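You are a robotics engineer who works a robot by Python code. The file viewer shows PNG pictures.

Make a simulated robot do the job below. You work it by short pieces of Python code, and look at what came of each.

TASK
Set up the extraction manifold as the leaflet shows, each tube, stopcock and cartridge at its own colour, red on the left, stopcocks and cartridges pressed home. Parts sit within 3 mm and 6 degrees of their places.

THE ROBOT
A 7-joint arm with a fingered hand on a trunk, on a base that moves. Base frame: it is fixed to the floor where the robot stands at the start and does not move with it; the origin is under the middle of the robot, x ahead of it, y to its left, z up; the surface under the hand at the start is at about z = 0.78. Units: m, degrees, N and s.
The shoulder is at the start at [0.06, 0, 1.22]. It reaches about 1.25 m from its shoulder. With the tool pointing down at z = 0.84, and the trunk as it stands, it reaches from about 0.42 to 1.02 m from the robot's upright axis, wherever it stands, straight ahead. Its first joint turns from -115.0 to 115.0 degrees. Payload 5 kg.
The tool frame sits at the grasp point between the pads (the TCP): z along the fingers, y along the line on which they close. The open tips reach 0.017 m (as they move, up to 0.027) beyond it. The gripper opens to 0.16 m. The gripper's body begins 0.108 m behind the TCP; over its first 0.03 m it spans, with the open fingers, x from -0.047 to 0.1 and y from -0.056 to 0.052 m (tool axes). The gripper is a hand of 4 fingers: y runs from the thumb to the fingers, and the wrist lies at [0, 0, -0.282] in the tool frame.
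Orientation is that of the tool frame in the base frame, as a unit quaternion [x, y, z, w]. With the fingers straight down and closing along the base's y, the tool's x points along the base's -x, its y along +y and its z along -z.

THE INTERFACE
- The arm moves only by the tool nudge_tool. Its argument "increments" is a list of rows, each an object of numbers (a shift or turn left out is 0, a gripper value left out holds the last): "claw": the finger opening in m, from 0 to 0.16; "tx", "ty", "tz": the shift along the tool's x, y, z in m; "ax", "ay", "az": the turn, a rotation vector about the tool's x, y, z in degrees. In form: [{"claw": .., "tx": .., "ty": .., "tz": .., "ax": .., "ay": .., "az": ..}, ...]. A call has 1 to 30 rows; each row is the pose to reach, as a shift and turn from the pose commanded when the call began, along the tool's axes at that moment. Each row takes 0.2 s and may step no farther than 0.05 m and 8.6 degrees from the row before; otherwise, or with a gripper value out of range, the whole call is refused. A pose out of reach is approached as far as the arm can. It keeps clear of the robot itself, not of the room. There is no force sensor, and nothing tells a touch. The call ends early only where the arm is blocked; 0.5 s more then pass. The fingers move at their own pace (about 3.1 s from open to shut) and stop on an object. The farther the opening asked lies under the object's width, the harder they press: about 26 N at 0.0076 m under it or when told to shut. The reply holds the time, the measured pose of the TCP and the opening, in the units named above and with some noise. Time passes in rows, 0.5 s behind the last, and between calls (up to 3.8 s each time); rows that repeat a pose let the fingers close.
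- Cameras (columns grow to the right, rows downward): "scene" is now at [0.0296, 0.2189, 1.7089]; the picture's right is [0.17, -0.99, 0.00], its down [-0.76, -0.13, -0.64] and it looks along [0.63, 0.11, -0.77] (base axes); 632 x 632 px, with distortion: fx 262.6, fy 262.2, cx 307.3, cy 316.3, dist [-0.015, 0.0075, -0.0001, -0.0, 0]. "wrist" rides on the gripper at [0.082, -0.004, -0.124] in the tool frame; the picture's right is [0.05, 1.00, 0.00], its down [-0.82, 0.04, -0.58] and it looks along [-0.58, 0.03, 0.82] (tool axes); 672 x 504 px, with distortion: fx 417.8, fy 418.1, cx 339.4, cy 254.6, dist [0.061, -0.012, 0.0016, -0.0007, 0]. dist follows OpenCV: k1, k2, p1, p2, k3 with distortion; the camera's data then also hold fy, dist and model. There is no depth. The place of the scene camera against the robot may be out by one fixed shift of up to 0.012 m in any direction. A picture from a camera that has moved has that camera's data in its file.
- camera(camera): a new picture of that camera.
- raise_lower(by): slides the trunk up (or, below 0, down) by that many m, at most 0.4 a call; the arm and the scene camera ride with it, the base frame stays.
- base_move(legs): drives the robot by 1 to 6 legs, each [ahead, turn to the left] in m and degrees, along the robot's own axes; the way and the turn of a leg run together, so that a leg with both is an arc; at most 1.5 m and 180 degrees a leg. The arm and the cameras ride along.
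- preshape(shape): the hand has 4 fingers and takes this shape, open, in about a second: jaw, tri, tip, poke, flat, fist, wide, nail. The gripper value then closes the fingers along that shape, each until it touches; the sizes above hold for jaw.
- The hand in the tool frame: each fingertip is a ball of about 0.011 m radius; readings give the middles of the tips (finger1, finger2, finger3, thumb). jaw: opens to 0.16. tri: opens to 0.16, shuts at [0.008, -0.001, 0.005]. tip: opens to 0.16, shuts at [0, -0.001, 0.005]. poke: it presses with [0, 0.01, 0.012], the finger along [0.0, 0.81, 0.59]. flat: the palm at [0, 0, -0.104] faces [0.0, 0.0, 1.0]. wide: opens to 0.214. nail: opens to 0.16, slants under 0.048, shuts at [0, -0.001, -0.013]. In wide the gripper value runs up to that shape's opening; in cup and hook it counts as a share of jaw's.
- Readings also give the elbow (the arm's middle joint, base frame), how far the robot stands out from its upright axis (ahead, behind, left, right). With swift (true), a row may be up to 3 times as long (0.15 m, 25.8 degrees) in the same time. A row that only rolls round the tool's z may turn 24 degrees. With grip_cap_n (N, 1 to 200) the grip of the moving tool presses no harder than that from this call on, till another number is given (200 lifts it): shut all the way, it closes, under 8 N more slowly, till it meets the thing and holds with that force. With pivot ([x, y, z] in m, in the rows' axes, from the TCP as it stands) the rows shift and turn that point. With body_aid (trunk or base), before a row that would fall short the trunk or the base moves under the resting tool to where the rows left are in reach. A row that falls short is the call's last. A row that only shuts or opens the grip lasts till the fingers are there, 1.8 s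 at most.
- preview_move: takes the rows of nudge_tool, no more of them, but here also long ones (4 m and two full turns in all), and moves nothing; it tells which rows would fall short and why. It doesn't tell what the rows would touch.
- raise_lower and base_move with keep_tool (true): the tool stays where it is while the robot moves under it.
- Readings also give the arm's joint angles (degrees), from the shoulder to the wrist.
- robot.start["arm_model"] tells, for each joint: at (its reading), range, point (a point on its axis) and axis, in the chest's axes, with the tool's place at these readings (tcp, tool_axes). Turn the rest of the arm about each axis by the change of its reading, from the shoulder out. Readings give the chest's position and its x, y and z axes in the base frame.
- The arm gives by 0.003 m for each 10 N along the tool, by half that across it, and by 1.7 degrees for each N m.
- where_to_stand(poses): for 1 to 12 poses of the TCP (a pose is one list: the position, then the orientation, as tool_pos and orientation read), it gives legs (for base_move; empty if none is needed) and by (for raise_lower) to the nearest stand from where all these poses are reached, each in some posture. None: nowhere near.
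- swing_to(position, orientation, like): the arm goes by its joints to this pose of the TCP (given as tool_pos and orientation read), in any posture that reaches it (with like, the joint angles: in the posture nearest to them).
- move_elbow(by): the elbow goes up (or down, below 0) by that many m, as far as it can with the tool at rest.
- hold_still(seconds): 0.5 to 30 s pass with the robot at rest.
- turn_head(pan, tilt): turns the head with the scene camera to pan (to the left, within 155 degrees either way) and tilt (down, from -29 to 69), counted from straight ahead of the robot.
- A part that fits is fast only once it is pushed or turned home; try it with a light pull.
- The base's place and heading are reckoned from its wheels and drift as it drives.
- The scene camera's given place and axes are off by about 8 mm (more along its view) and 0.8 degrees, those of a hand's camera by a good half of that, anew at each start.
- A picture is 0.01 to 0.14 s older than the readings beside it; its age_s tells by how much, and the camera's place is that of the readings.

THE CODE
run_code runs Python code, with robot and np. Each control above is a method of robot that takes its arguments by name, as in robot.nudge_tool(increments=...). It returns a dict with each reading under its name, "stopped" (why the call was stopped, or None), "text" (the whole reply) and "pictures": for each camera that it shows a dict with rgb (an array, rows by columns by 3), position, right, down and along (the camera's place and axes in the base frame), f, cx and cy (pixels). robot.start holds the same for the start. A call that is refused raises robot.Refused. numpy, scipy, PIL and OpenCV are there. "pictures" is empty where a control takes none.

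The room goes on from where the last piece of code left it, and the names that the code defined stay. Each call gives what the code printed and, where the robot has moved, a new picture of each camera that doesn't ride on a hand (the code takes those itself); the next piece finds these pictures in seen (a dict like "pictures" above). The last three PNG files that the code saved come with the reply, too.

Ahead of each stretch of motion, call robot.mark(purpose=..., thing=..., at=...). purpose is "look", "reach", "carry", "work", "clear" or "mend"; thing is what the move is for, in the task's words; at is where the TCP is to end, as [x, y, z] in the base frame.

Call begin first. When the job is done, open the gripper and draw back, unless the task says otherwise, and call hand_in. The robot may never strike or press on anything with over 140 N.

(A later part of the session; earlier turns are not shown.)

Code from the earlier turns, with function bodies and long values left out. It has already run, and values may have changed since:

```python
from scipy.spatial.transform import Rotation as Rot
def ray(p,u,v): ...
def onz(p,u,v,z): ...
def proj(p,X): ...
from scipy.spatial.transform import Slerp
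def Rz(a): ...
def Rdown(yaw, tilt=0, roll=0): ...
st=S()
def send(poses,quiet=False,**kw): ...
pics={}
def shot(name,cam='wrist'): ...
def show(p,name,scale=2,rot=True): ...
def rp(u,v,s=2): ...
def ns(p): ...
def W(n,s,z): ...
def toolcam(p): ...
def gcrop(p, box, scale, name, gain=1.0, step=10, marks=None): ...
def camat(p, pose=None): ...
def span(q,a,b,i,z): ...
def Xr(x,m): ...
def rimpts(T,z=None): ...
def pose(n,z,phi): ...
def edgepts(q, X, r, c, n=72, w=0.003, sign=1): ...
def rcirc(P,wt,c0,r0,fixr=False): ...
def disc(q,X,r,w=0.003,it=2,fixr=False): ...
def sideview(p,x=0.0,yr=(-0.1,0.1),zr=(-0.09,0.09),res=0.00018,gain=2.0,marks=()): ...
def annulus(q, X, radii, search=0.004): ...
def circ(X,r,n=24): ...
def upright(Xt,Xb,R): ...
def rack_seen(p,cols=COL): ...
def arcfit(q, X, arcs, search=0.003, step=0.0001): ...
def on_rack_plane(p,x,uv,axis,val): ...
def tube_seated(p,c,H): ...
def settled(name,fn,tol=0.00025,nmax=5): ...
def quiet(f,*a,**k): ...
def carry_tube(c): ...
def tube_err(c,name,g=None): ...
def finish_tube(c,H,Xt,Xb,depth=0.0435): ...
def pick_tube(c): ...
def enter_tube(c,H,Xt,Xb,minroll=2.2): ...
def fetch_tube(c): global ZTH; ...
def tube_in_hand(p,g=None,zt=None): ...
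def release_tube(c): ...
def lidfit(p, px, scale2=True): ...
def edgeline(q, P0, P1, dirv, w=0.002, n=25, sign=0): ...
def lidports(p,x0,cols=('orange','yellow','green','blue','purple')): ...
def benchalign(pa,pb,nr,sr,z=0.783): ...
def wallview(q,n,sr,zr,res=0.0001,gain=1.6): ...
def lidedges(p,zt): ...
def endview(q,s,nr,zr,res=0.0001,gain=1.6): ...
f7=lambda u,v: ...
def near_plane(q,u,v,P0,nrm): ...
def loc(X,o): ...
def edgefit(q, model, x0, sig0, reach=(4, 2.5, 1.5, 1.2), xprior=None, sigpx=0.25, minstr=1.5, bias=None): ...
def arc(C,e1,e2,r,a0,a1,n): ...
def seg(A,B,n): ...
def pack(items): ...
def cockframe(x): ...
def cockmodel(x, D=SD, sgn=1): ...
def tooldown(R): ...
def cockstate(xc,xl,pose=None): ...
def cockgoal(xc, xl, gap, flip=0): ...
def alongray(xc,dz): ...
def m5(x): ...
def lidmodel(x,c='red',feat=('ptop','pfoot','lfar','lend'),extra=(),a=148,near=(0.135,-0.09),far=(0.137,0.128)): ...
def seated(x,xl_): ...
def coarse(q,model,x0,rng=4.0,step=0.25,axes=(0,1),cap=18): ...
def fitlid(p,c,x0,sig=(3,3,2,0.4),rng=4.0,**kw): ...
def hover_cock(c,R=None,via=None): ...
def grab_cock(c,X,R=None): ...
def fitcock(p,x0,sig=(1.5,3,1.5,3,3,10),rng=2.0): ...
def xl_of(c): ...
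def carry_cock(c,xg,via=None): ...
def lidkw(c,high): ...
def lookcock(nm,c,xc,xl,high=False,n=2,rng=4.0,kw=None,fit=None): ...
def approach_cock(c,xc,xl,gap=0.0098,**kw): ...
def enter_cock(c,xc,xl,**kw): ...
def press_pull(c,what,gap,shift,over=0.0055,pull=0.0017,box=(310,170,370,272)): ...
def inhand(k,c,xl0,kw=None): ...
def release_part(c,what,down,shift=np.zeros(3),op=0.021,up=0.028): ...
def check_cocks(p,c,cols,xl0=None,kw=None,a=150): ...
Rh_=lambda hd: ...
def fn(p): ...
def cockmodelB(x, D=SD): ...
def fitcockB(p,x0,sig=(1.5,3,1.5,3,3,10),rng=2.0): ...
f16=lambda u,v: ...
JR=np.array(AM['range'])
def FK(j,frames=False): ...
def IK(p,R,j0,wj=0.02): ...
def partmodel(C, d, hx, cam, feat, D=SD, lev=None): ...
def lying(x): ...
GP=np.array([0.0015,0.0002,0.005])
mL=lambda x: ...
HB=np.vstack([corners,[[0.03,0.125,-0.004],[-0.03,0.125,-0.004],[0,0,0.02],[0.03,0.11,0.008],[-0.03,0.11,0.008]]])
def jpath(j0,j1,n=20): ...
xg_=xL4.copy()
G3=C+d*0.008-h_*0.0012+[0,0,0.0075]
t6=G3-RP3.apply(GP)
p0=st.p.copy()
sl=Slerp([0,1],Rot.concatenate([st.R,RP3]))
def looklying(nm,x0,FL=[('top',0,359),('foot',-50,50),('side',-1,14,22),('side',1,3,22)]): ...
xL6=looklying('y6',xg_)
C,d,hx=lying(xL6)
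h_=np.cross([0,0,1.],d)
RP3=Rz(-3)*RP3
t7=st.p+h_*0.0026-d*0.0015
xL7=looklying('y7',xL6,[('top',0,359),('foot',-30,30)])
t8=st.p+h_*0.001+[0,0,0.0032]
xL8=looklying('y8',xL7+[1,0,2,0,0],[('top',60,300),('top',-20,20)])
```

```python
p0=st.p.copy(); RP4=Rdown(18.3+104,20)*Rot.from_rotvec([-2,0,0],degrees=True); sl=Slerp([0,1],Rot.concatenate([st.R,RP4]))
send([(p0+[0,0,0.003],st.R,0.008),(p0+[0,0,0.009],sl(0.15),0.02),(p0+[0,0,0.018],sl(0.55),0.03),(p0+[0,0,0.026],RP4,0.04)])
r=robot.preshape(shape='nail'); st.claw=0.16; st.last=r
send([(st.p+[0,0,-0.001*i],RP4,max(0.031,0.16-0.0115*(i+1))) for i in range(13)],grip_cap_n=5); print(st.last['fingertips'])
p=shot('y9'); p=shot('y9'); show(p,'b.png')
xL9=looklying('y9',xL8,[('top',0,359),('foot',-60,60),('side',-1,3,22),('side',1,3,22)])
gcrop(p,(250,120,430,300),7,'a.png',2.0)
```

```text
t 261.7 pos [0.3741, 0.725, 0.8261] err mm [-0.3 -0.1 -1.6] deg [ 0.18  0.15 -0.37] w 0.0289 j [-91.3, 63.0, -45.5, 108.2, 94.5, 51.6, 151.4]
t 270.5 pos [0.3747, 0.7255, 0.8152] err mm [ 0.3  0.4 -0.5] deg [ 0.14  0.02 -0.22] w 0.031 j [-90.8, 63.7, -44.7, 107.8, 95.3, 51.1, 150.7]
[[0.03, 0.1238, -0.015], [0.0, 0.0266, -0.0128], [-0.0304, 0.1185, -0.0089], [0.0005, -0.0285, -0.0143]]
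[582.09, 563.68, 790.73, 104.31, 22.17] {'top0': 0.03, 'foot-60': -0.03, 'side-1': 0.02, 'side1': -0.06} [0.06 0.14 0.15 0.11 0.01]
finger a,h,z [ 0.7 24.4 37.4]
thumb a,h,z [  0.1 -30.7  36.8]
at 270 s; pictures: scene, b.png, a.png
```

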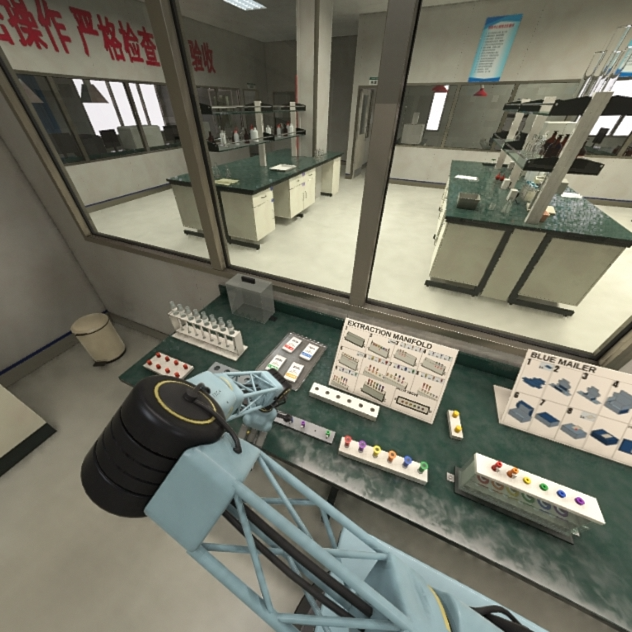

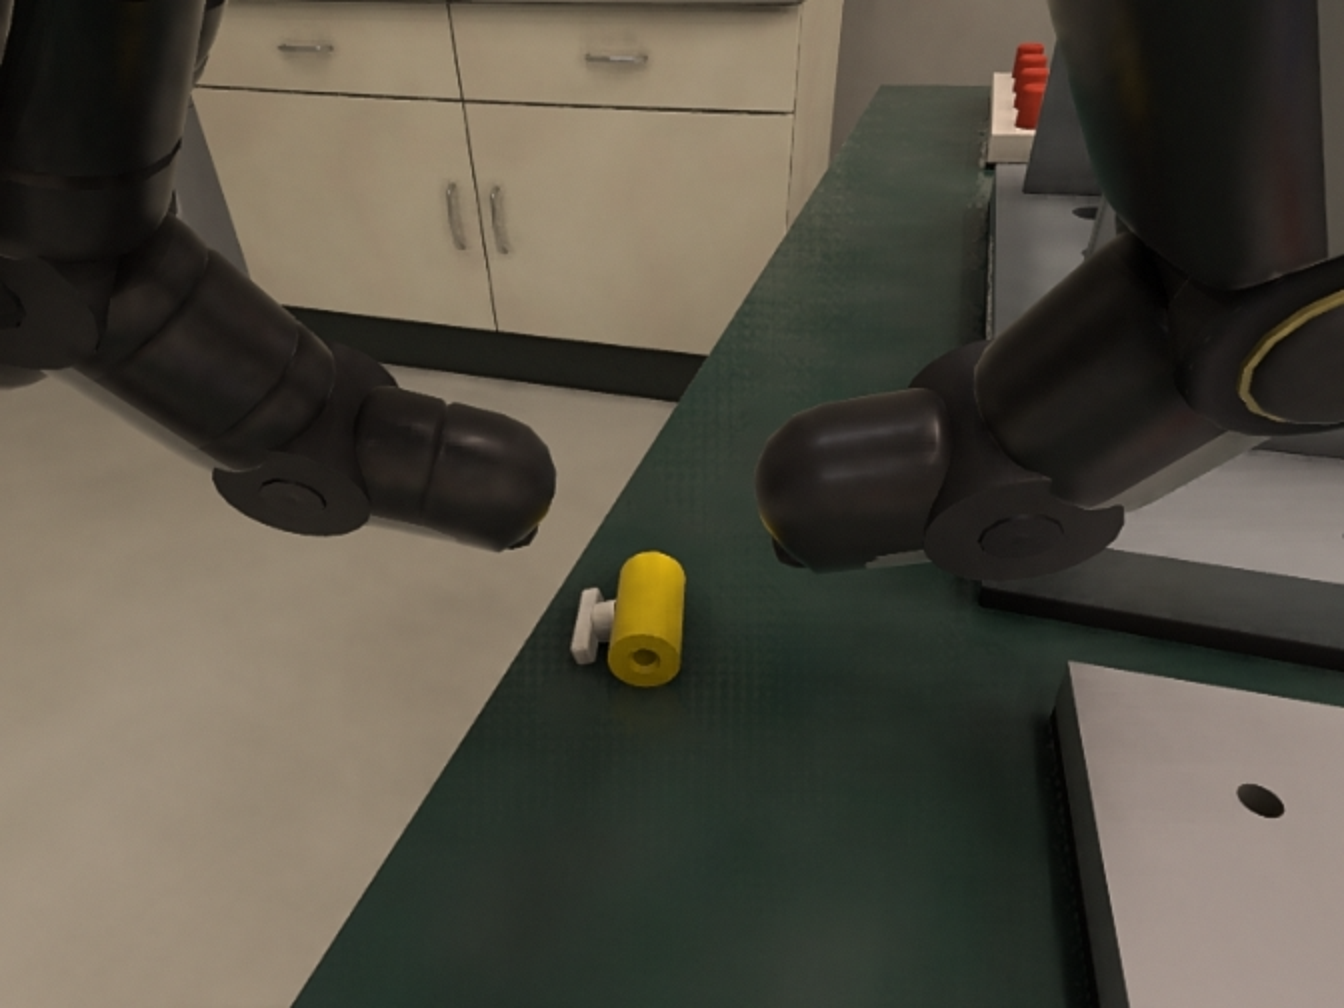

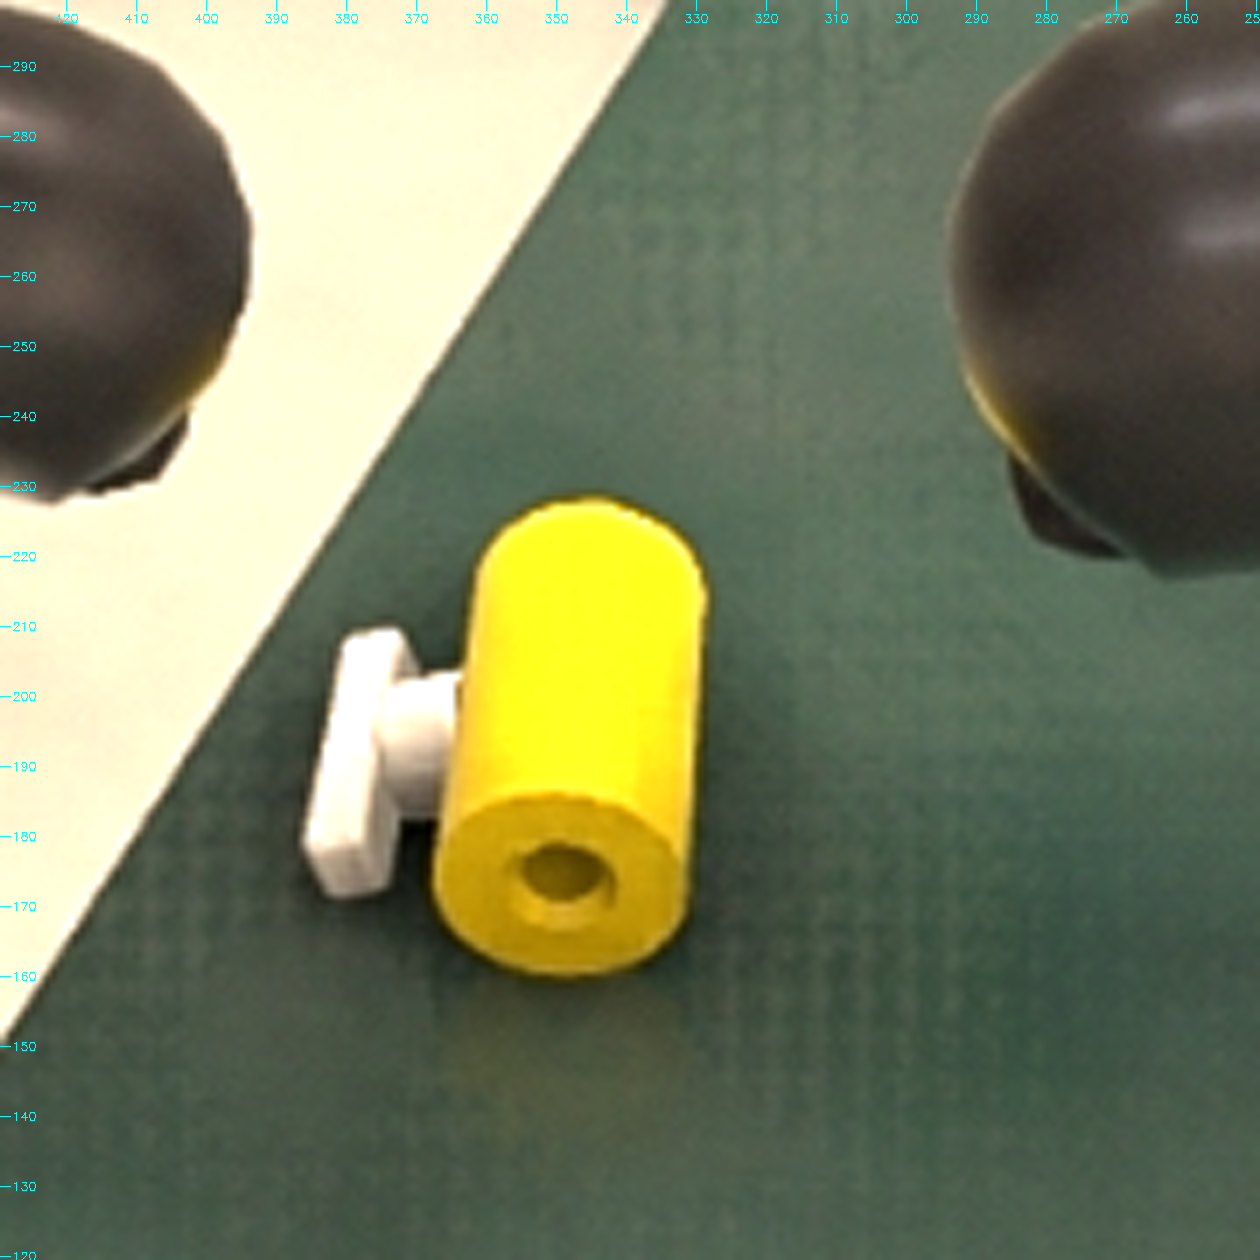

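```python
q=camat(pics['y9']); zt=xL9[2]*1e-3-0.0067
print('edge',ns(onz(q,*rp(293,1003),zt)),ns(onz(q,*rp(560,592),zt)),ns(onz(q,*rp(680,400),zt)))
C,d,hx=lying(xL9); h_=np.cross([0,0,1.],d)
GN=np.array([0.0005,0.0,-0.0136]); tN=C+d*0.009+h_*0.0038+[0,0,0.0058]-RP4.apply(GN)
send([(tN+[0,0,0.02]-h_*0.002,RP4,0.029),(tN+[0,0,0.011],RP4,0.027),(tN+[0,0,0.005],RP4,0.027),(tN+[0,0,0.002],RP4,0.027)]); print(st.last['fingertips'])
xL10=looklying('y10',xL9,[('top',0,359),('foot',-60,60),('side',1,3,22)])
gcrop(pics['y10'],(250,160,430,300),7,'a.png',2.0)
```

```text
edge [0.555  0.4982 0.784 ] [0.556 0.584 0.784] [0.5559 0.675  0.784 ]
t 271.6 pos [0.362, 0.7275, 0.7846] err mm [-2.5 -0.1 -1.3] deg [ 0.14  0.02 -0.22] w 0.0266 j [-90.7, 66.2, -42.7, 106.7, 98.3, 49.9, 149.5]
[[0.0302, 0.1254, -0.0156], [-0.0004, 0.0246, -0.0114], [-0.031, 0.1221, -0.0121], [0.0004, -0.0263, -0.0132]]
[582.84, 563.59, 791.62, 104.25, 22.17] {'top0': -0.02, 'foot-60': 0.08, 'side1': 0.07} [0.04 0.13 0.1  0.1  0.01]
finger a,h,z [ 9.3 30.2  5.5]
thumb a,h,z [  8.3 -20.8   5.2]
at 272 s; pictures: scene, a.png
```

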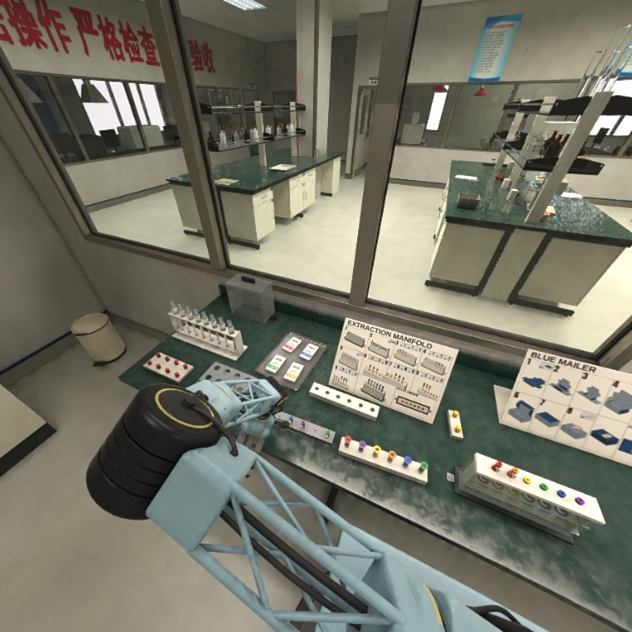

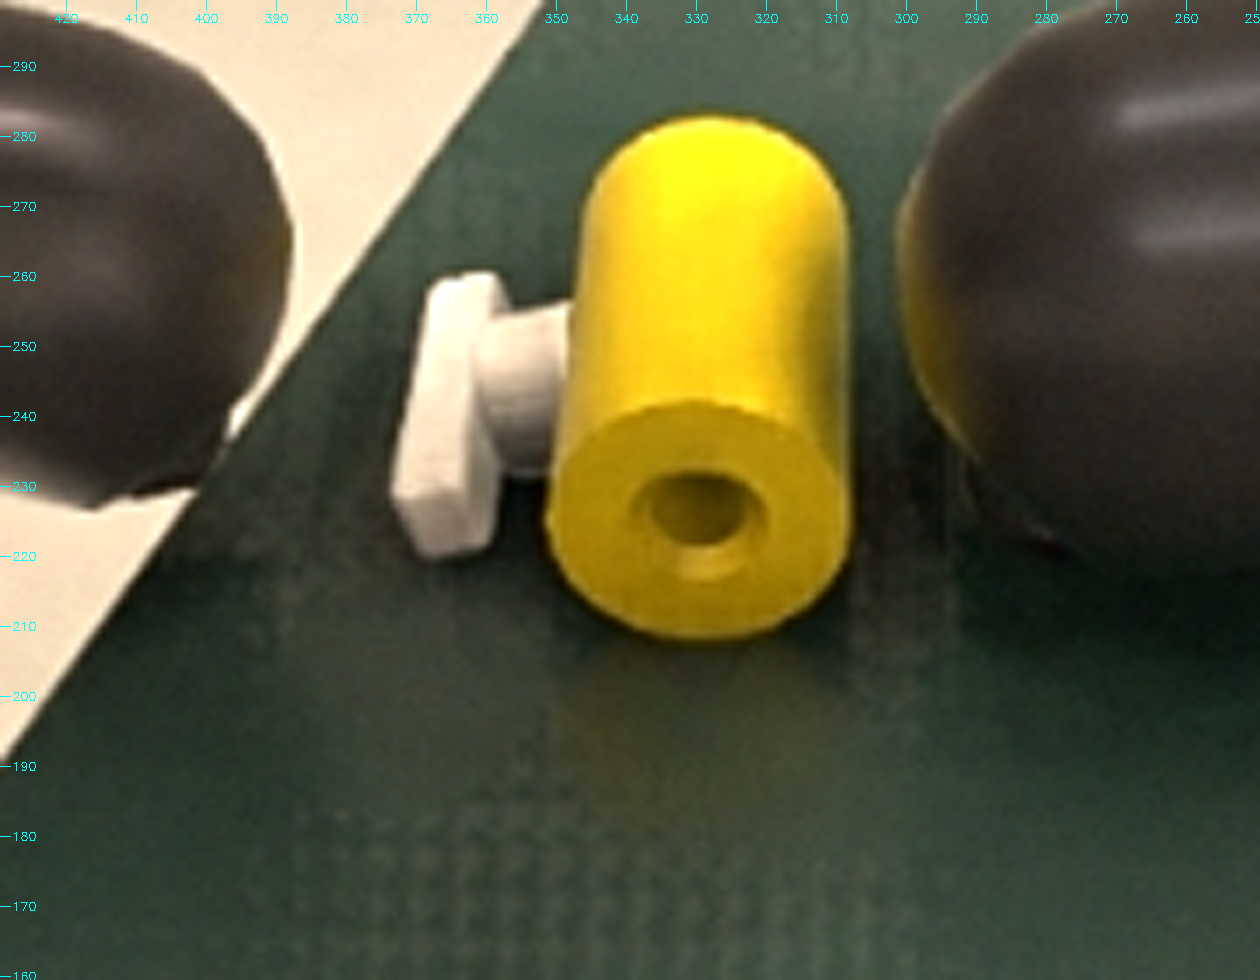

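```python
t9=st.p-h_*0.0018
send([(t9+[0,0,-0.0012],RP4,None),(t9+[0,0,-0.0032],RP4,None)]); print(st.last['fingertips'])
xL11=looklying('y11',xL10,[('top',0,359),('foot',-60,60),('side',1,3,22)])
gcrop(pics['y11'],(250,160,430,300),7,'a.png',2.0)
```

```text
t 272.4 pos [0.3647, 0.7294, 0.7828] err mm [-1.3  0.9  0.1] deg [ 0.04  0.08 -0.2 ] w 0.0266 j [-90.7, 66.9, -43.2, 106.2, 98.5, 50.5, 149.6]
[[0.0302, 0.1254, -0.0156], [-0.0004, 0.0246, -0.0114], [-0.0296, 0.123, -0.0124], [0.0004, -0.0263, -0.0132]]
[581.9, 563.62, 790.85, 104.23, 22.17] {'top0': -0.02, 'foot-60': 0.09, 'side1': 0.09} [0.05 0.13 0.1  0.11 0.01]
finger a,h,z [ 9.  27.5  3.1]
thumb a,h,z [  8.  -23.5   2.8]
at 272 s; pictures: scene, a.png
```

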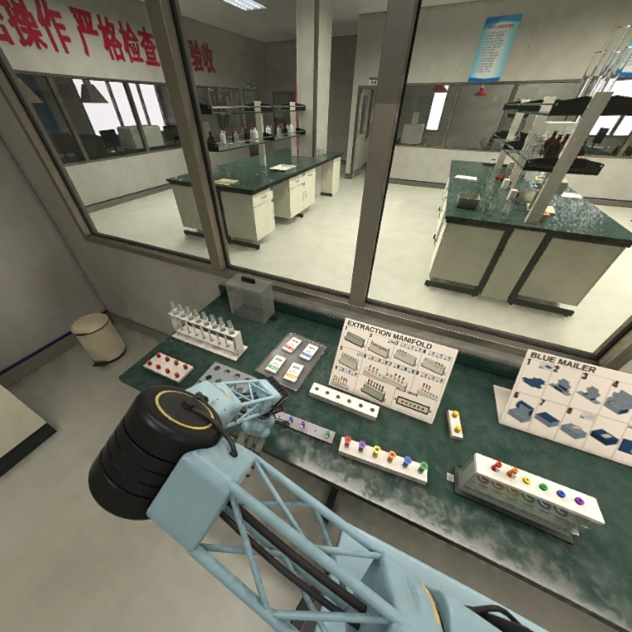

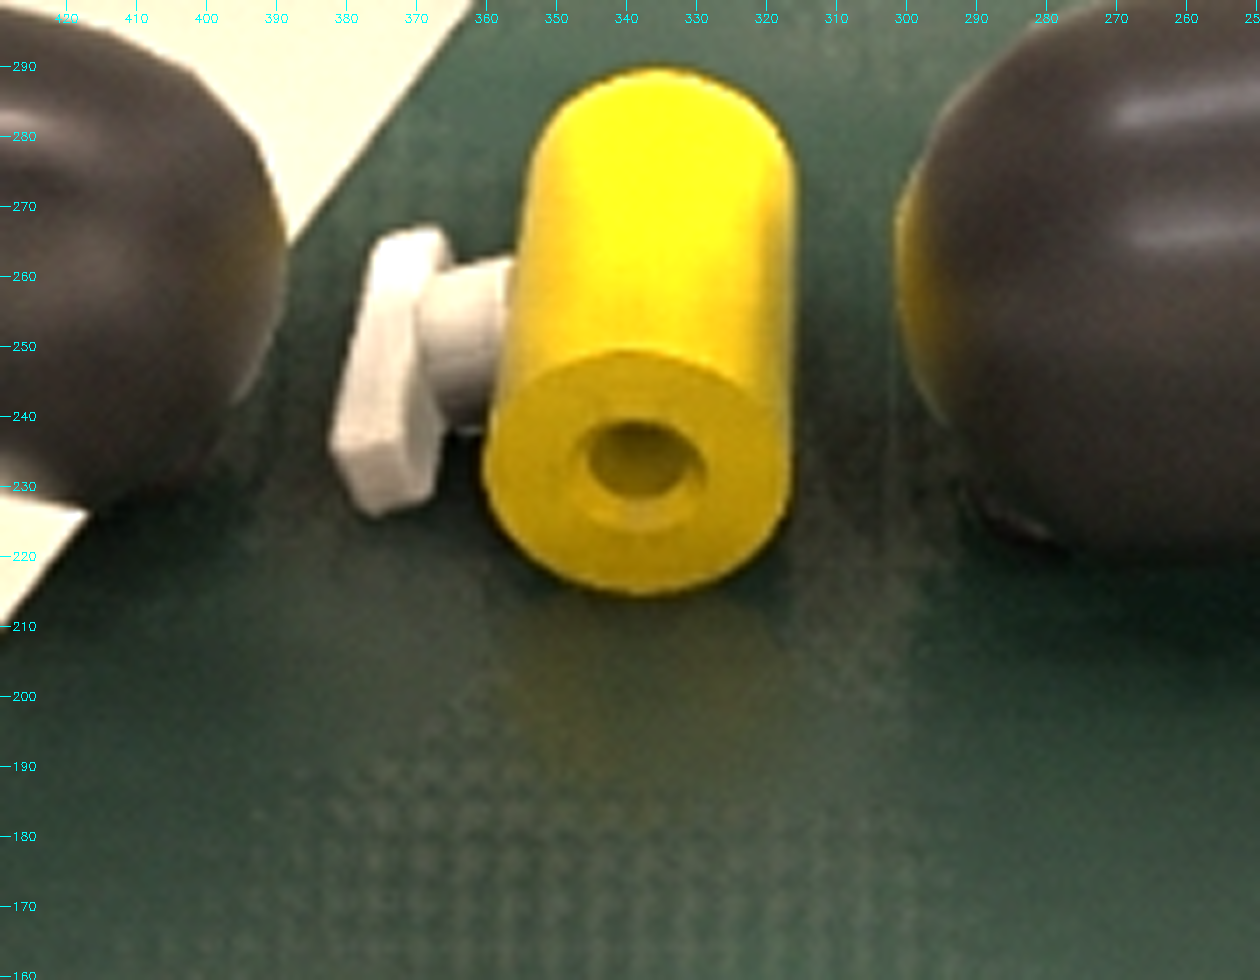

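```python
t9=st.p+h_*0.0006
send([(t9+[0,0,-0.001],RP4,None),(t9+[0,0,-0.0022],RP4,None)]); print(st.last['fingertips'])
xL12=looklying('y12',xL11,[('top',0,359),('foot',-60,60),('side',1,3,22)])
gcrop(pics['y12'],(250,160,430,300),7,'a.png',2.0)
```

```text
t 273.1 pos [0.364, 0.728, 0.7809] err mm [-1.5 -0.2  0.4] deg [ 0.02  0.08 -0.3 ] w 0.0273 j [-90.8, 67.0, -43.0, 106.3, 98.8, 50.3, 149.4]
[[0.0302, 0.1254, -0.0156], [-0.0004, 0.0246, -0.0114], [-0.0296, 0.123, -0.0124], [0.0, -0.0269, -0.0152]]
[582.44, 563.34, 790.15, 104.05, 22.17] {'top0': 0.0, 'foot-60': 0.11, 'side1': 0.2} [0.05 0.13 0.1  0.11 0.01]
finger a,h,z [ 9.3 28.6  1.6]
thumb a,h,z [  8.2 -23.    3.3]
at 273 s; pictures: scene, a.png
```

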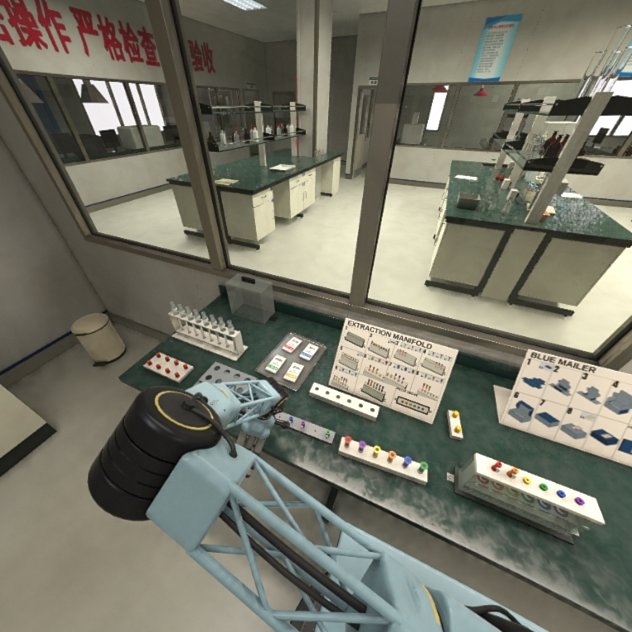

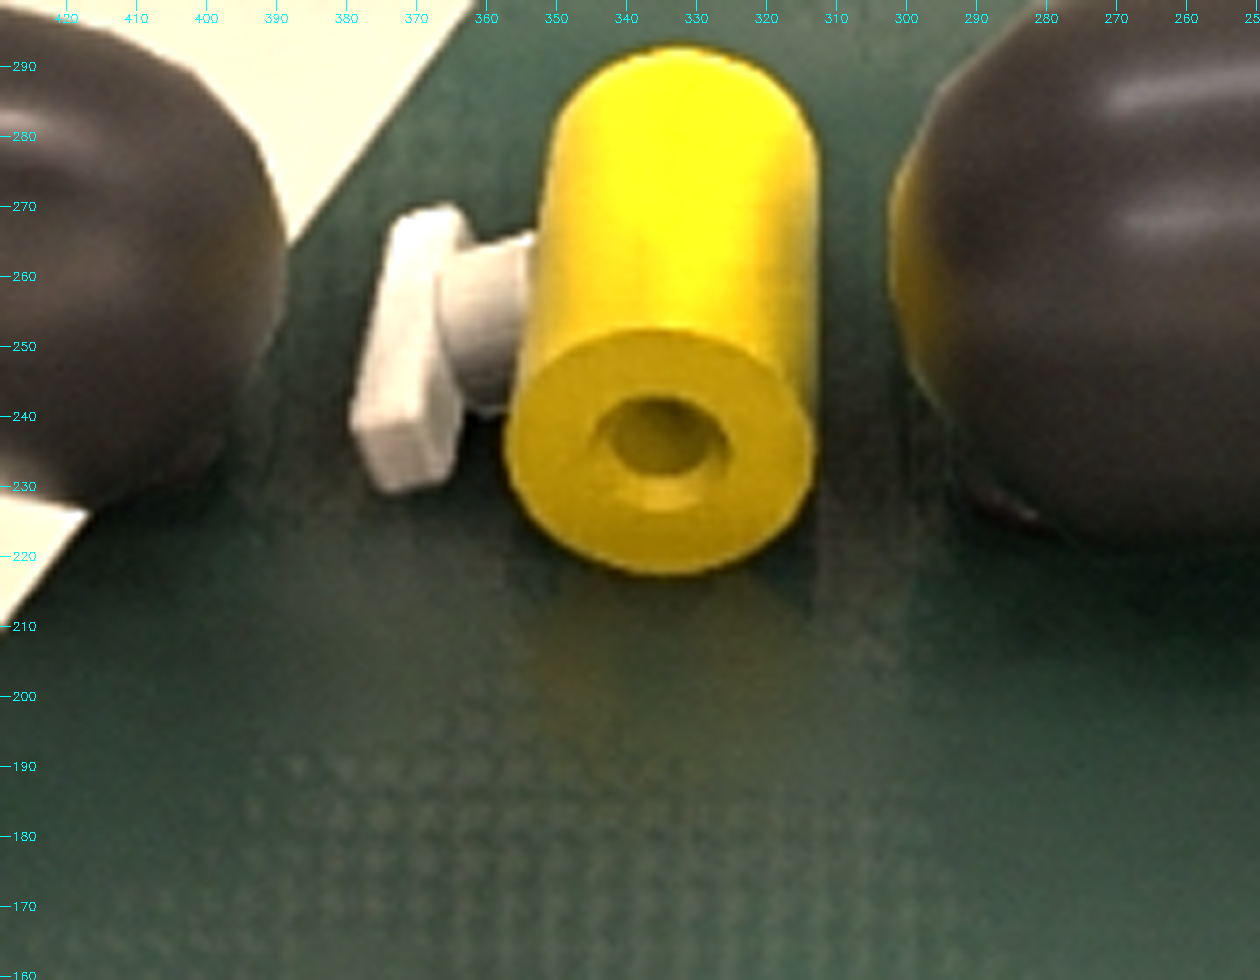

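```python
r=send([(st.p,RP4,0.0)],grip_cap_n=5); print(st.last['fingertips'])
p=shot('y13'); p=shot('y13'); gcrop(p,(250,160,430,320),7,'a.png',2.0)
```

```text
t 274.4 pos [0.3639, 0.7282, 0.7807] err mm [-1.6  0.   0.2] deg [ 0.02  0.08 -0.3 ] w 0.0153 j [-90.8, 67.0, -43.0, 106.3, 98.7, 50.3, 149.4]
[[0.0303, 0.1165, -0.0074], [0.0001, 0.0161, -0.0121], [-0.03, 0.1159, -0.007], [0.0002, -0.0203, -0.0151]]
at 274 s; pictures: scene, a.png
```

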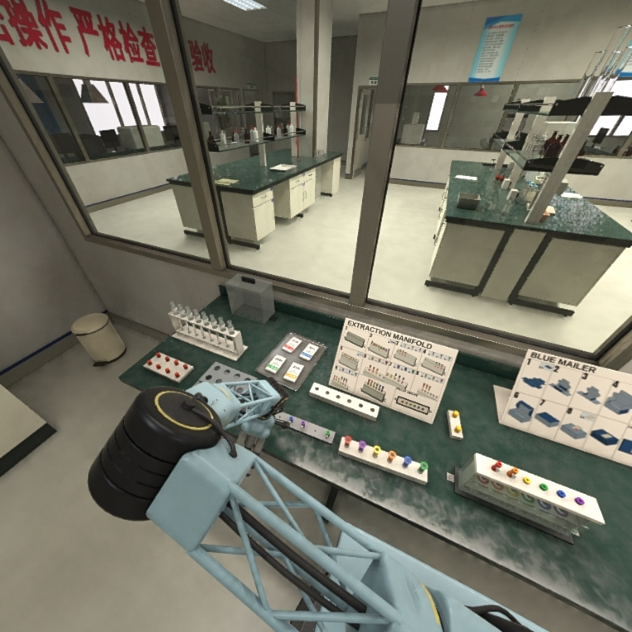

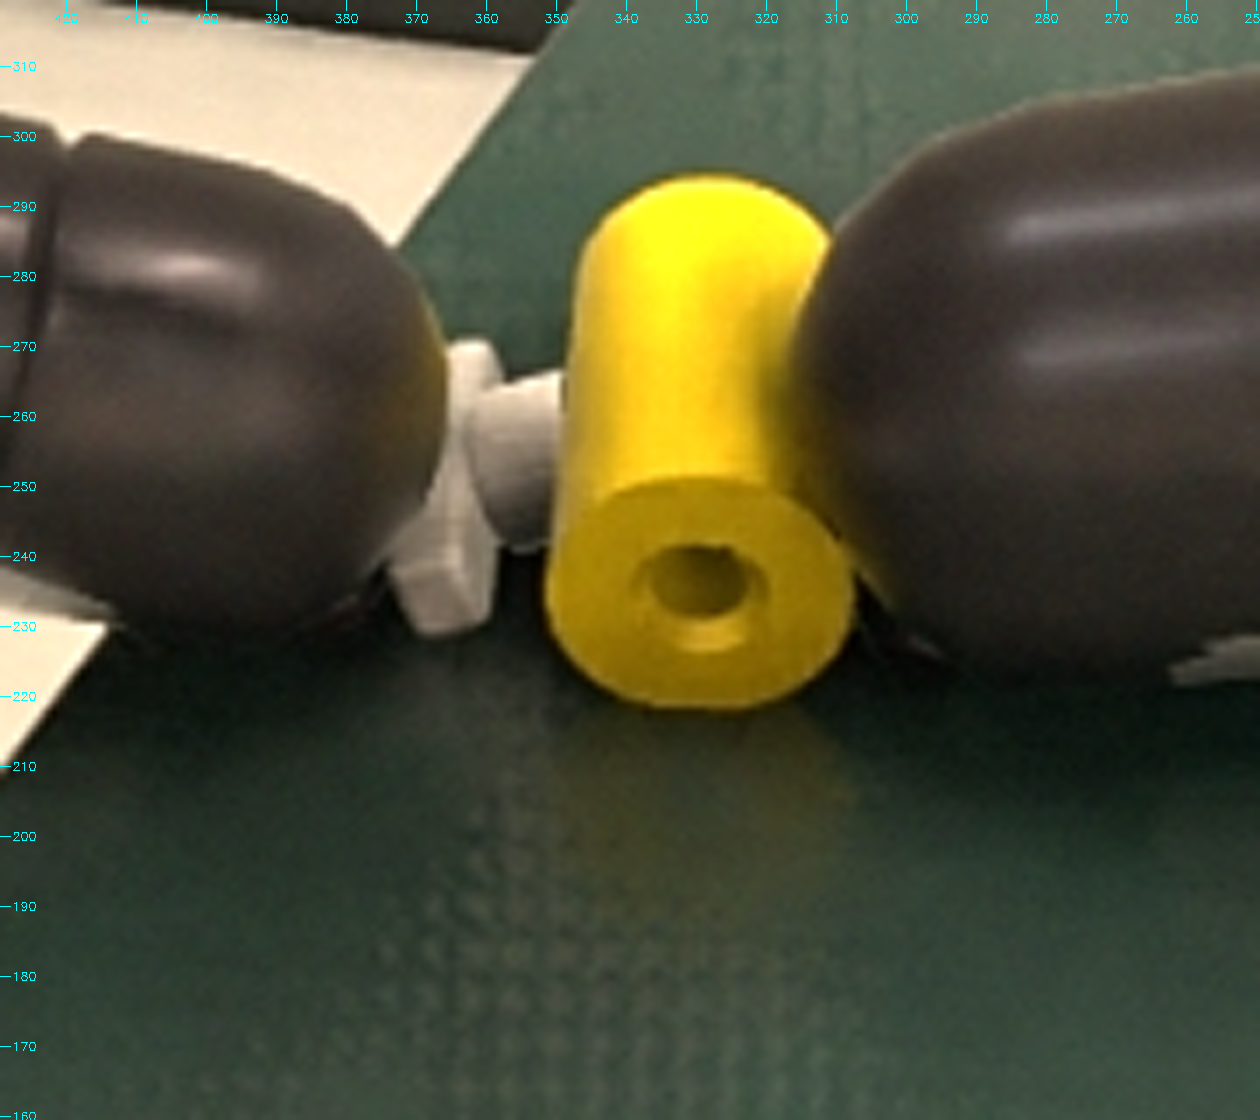

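```python
p0=st.p.copy()
send([(p0+W(0.001,0,0.002),RP4,None),(p0+W(0.005,0,0.0045),RP4,None),(p0+W(0.012,0,0.0065),RP4,None)]); print(st.last['fingertips'])
p=shot('y14'); p=shot('y14'); gcrop(p,(250,160,430,320),7,'a.png',2.0)
```

```text
t 275.5 pos [0.3754, 0.731, 0.7871] err mm [-1.5 -1.   0.1] deg [-0.06  0.13 -0.18] w 0.0137 j [-89.7, 66.6, -43.3, 105.7, 97.3, 50.7, 149.9]
[[0.0302, 0.1084, -0.0034], [0.0001, 0.0158, -0.0108], [-0.0303, 0.1092, -0.0037], [0.0004, -0.0221, -0.0148]]
at 276 s; pictures: scene, a.png
```

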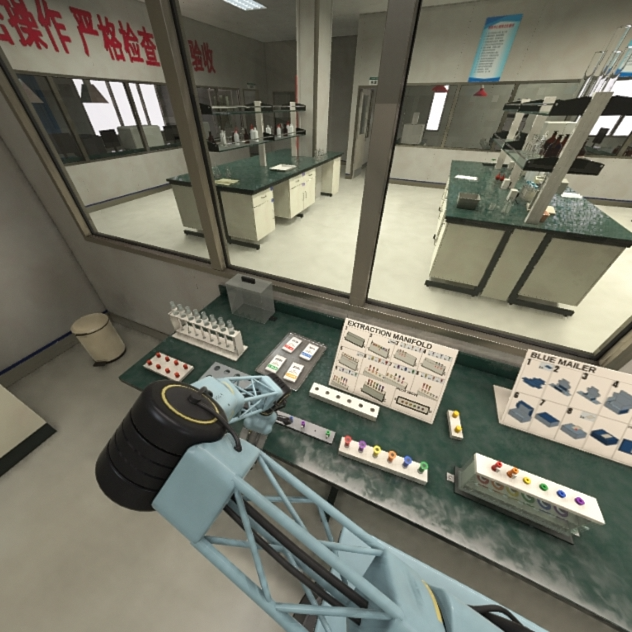

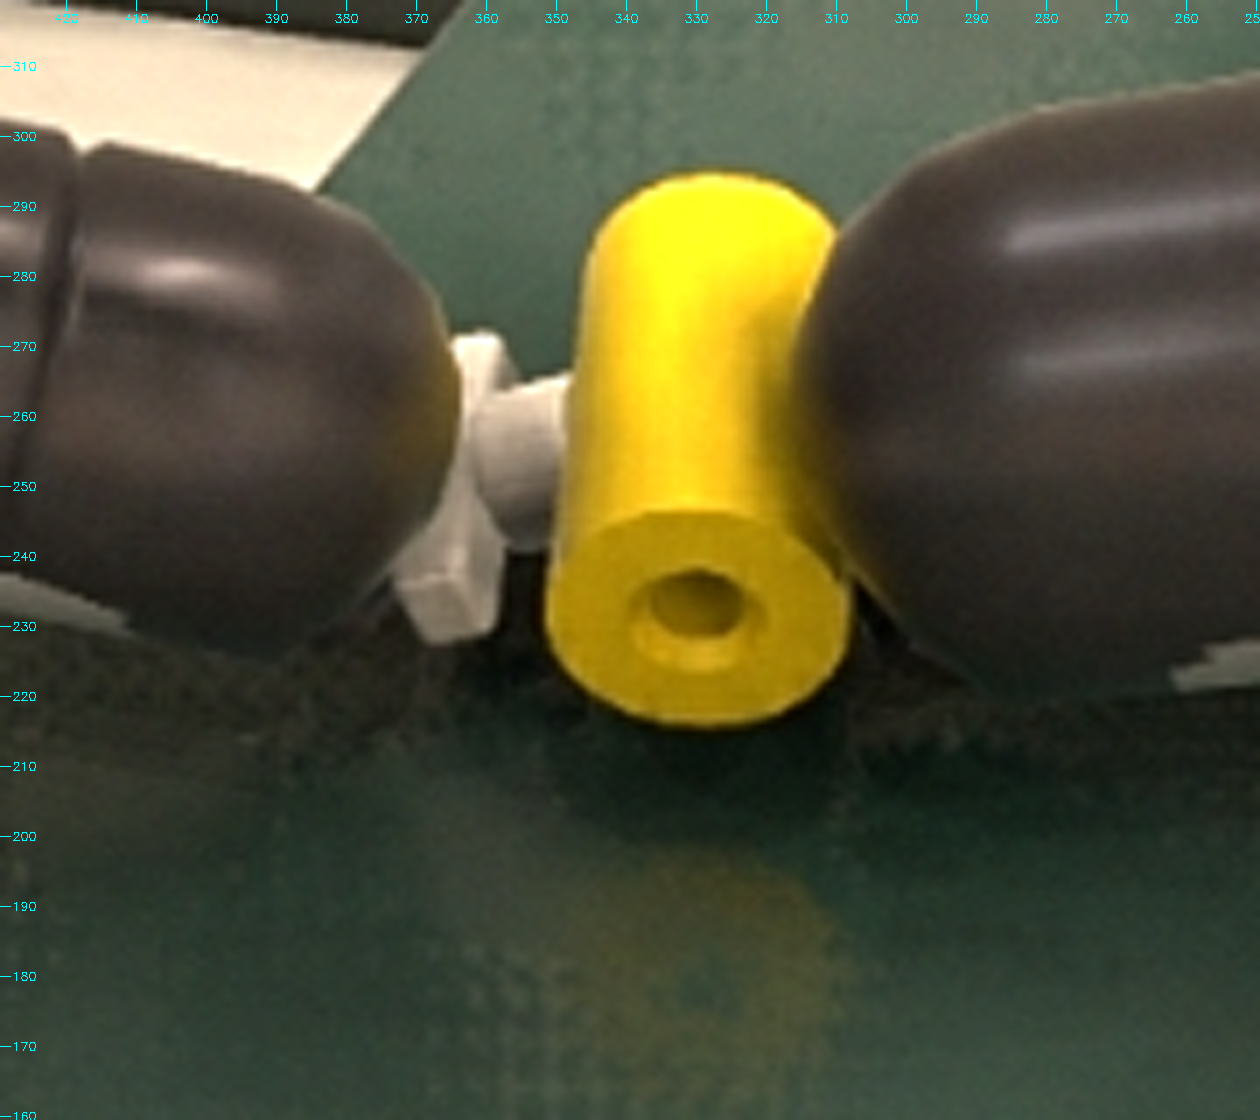

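```python
import types
fs={k:v for k,v in globals().items() if isinstance(v,types.FunctionType)}
p=shot('y15'); print(p['tool_pos'], st.last['fingertips'], st.last.get('opening'), st.last.keys())
gcrop(p,(250,140,430,320),6,'a.png',1.8)
show(p,'b.png',2,False)
s=shot('s15','scene'); show(s,'c.png',2,False)
print(HB, JR)
```

```text
[0.3754, 0.731, 0.7871] [[0.0302, 0.1084, -0.0034], [0.0001, 0.0158, -0.0108], [-0.0303, 0.1092, -0.0037], [0.0004, -0.0221, -0.0148]] None dict_keys(['stopped', 'text', 't', 'tool_pos', 'orientation', 'width', 'shape', 'fingertips', 'joint angles', 'elbow', "joints allow a turn about the tool's z of", 'trunk travel left (down, up)', 'robot x, y, heading', 'stands out', 'chest position', 'chest axes', 'head pan, tilt', 'pictures'])
[[-0.047 -0.056 -0.108]
 [-0.047 -0.056 -0.138]
 [-0.047  0.052 -0.108]
 [-0.047  0.052 -0.138]
 [ 0.1   -0.056 -0.108]
 [ 0.1   -0.056 -0.138]
 [ 0.1    0.052 -0.108]
 [ 0.1    0.052 -0.138]
 [ 0.03   0.125 -0.004]
 [-0.03   0.125 -0.004]
 [ 0.     0.     0.02 ]
 [ 0.03   0.11   0.008]
 [-0.03   0.11   0.008]] [[-112.  112.]
 [ -18.  155.]
 [-147.  147.]
 [   2.  147.]
 [-164.  164.]
 [-115.  115.]
 [-172.  172.]]
at 276 s; pictures: a.png, b.png, c.png
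```

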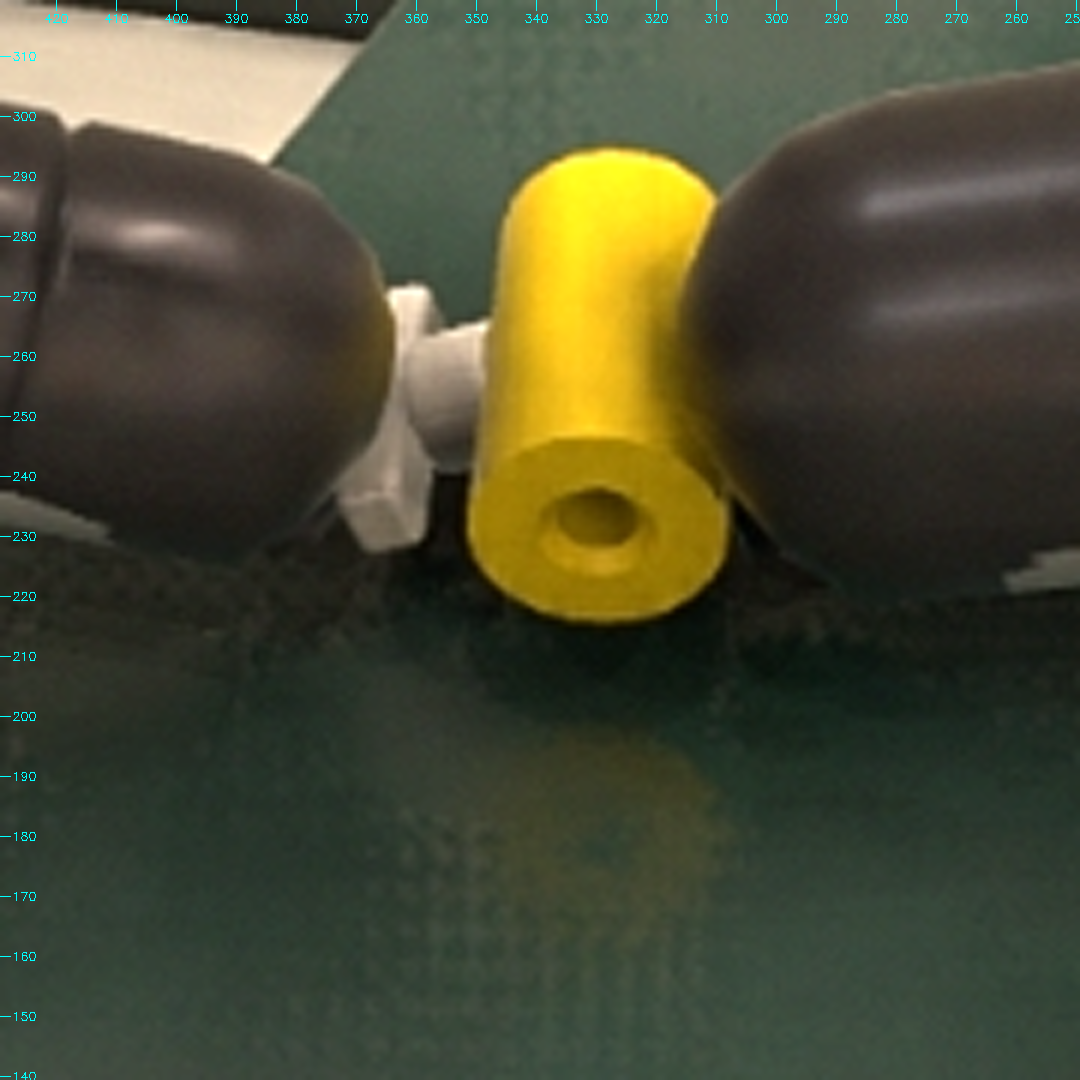

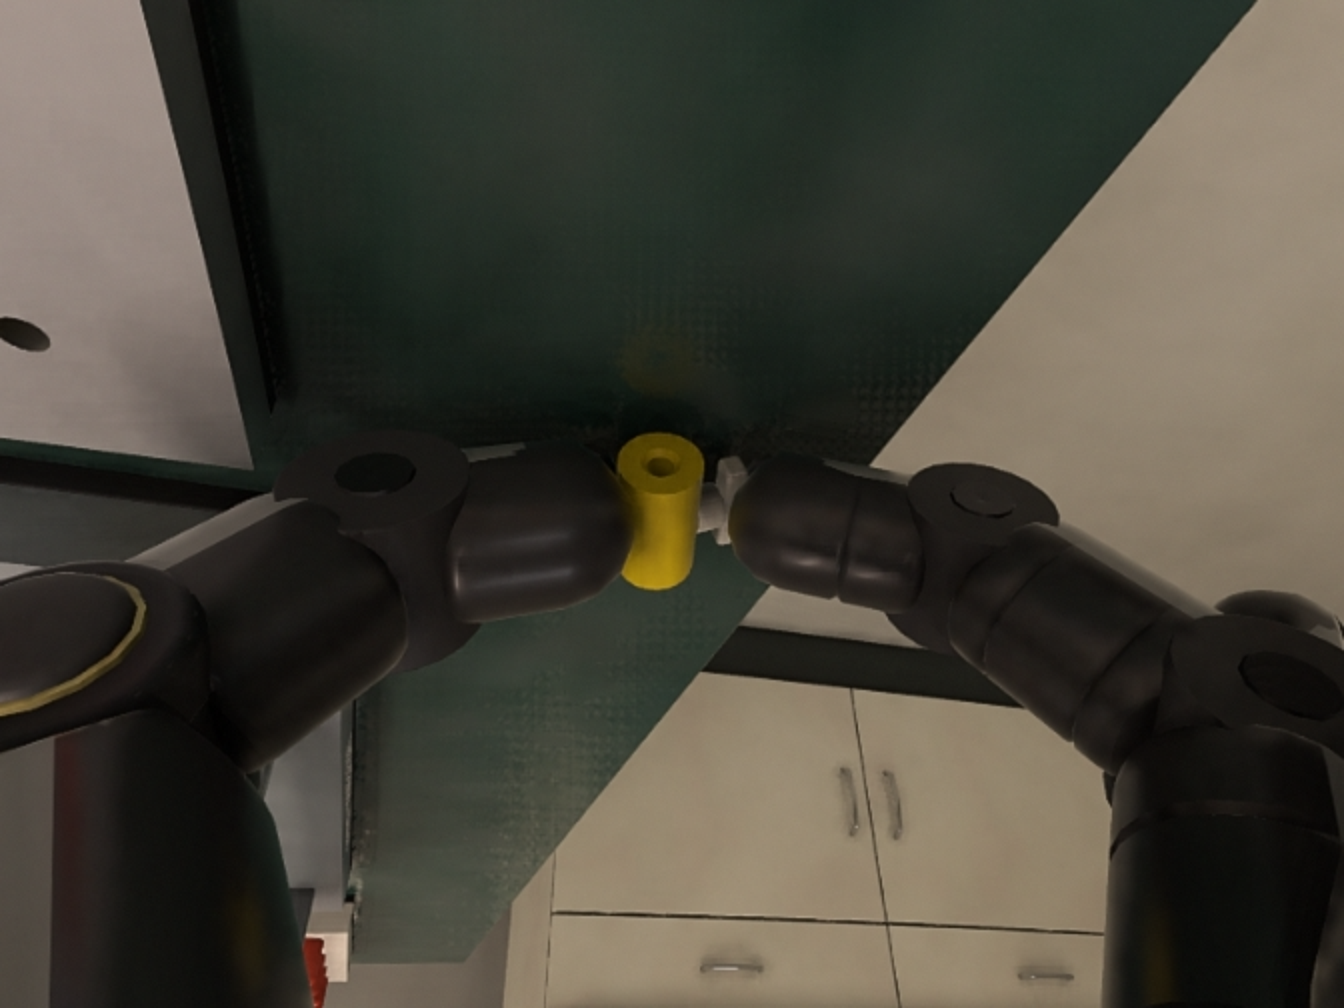

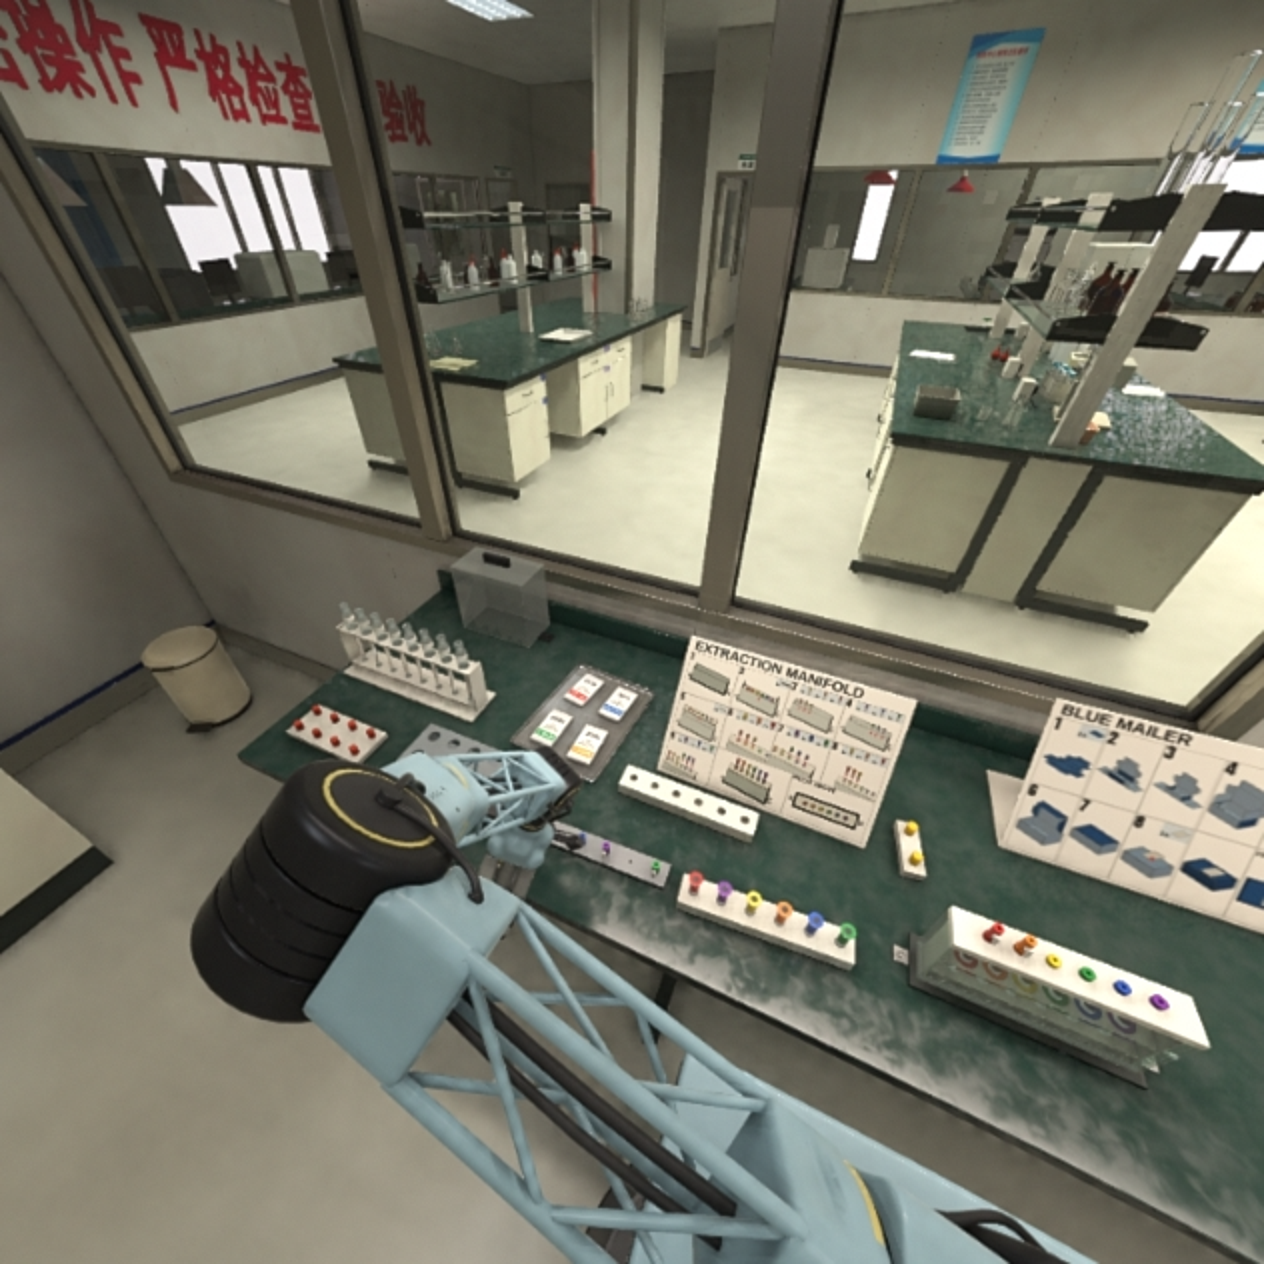

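```python
def inh(x):
    # x: top centre (mm, tool), a = angle of the axis from tool z toward -x, b = lean toward +y, h = handle droop
    C=x[:3]*1e-3; Rr=Rot.from_rotvec([0,-x[3],0],degrees=True)*Rot.from_rotvec([-x[4],0,0],degrees=True)*Rot.from_rotvec([0,0,x[5]],degrees=True)
    return C,Rr.apply([0,0,1.]),Rr.apply([0,1.,0])
FY=[('top',0,359),('foot',-50,50),('side',-1,12,22),('side',1,2,22)]
TC=toolcam(pics['y15']); print(TC['position'])
def mY(x,F=FY): return partmodel(*inh(x),TC['position'],F)
o,d=ray(TC,329.5,231)
for t in (0.128,0.132,0.136): print(o+d*t)
x0=np.r_[(o+d*0.132)*1e3,75,0,0]
print(proj(TC,mY(x0)[0])[[0,25,52,60,66,70,78,82]])
x1=coarse(TC,mY,x0,6,0.25,axes=(3,4))
x,inf,uv,sd=edgefit(TC,mY,x1,[4,4,4,10,6,0.01],reach=(4,3,2,1.5)); print(np.round(x,2),inf,np.round(sd,2))
gcrop(pics['y15'],(290,200,390,310),10,'a.png',1.8,marks=uv)
```

```text
[ 0.07918237 -0.00545601 -0.12180425]
[ 0.01110071 -0.00469571 -0.01341463]
[ 0.00897316 -0.00467195 -0.01002745]
[ 0.00684561 -0.00464819 -0.00664028]
[[328.73087896 247.18688387]
 [330.0379747  215.82143448]
 [339.67817047 288.10668358]
 [320.29767283 290.47869264]
 [348.00849499 259.01718101]
 [347.30923908 265.64479057]
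 [308.17006393 239.22086546]
 [308.31819158 253.70122761]]
[ 10.58  -4.52 -12.43  77.23  -0.79  -0.  ] {'top0': 0.02, 'foot-50': 0.05, 'side-1': -0.02, 'side1': -1.13} [0.11 0.02 0.17 0.13 0.11 0.01]
at 276 s; pictures: a.png
```

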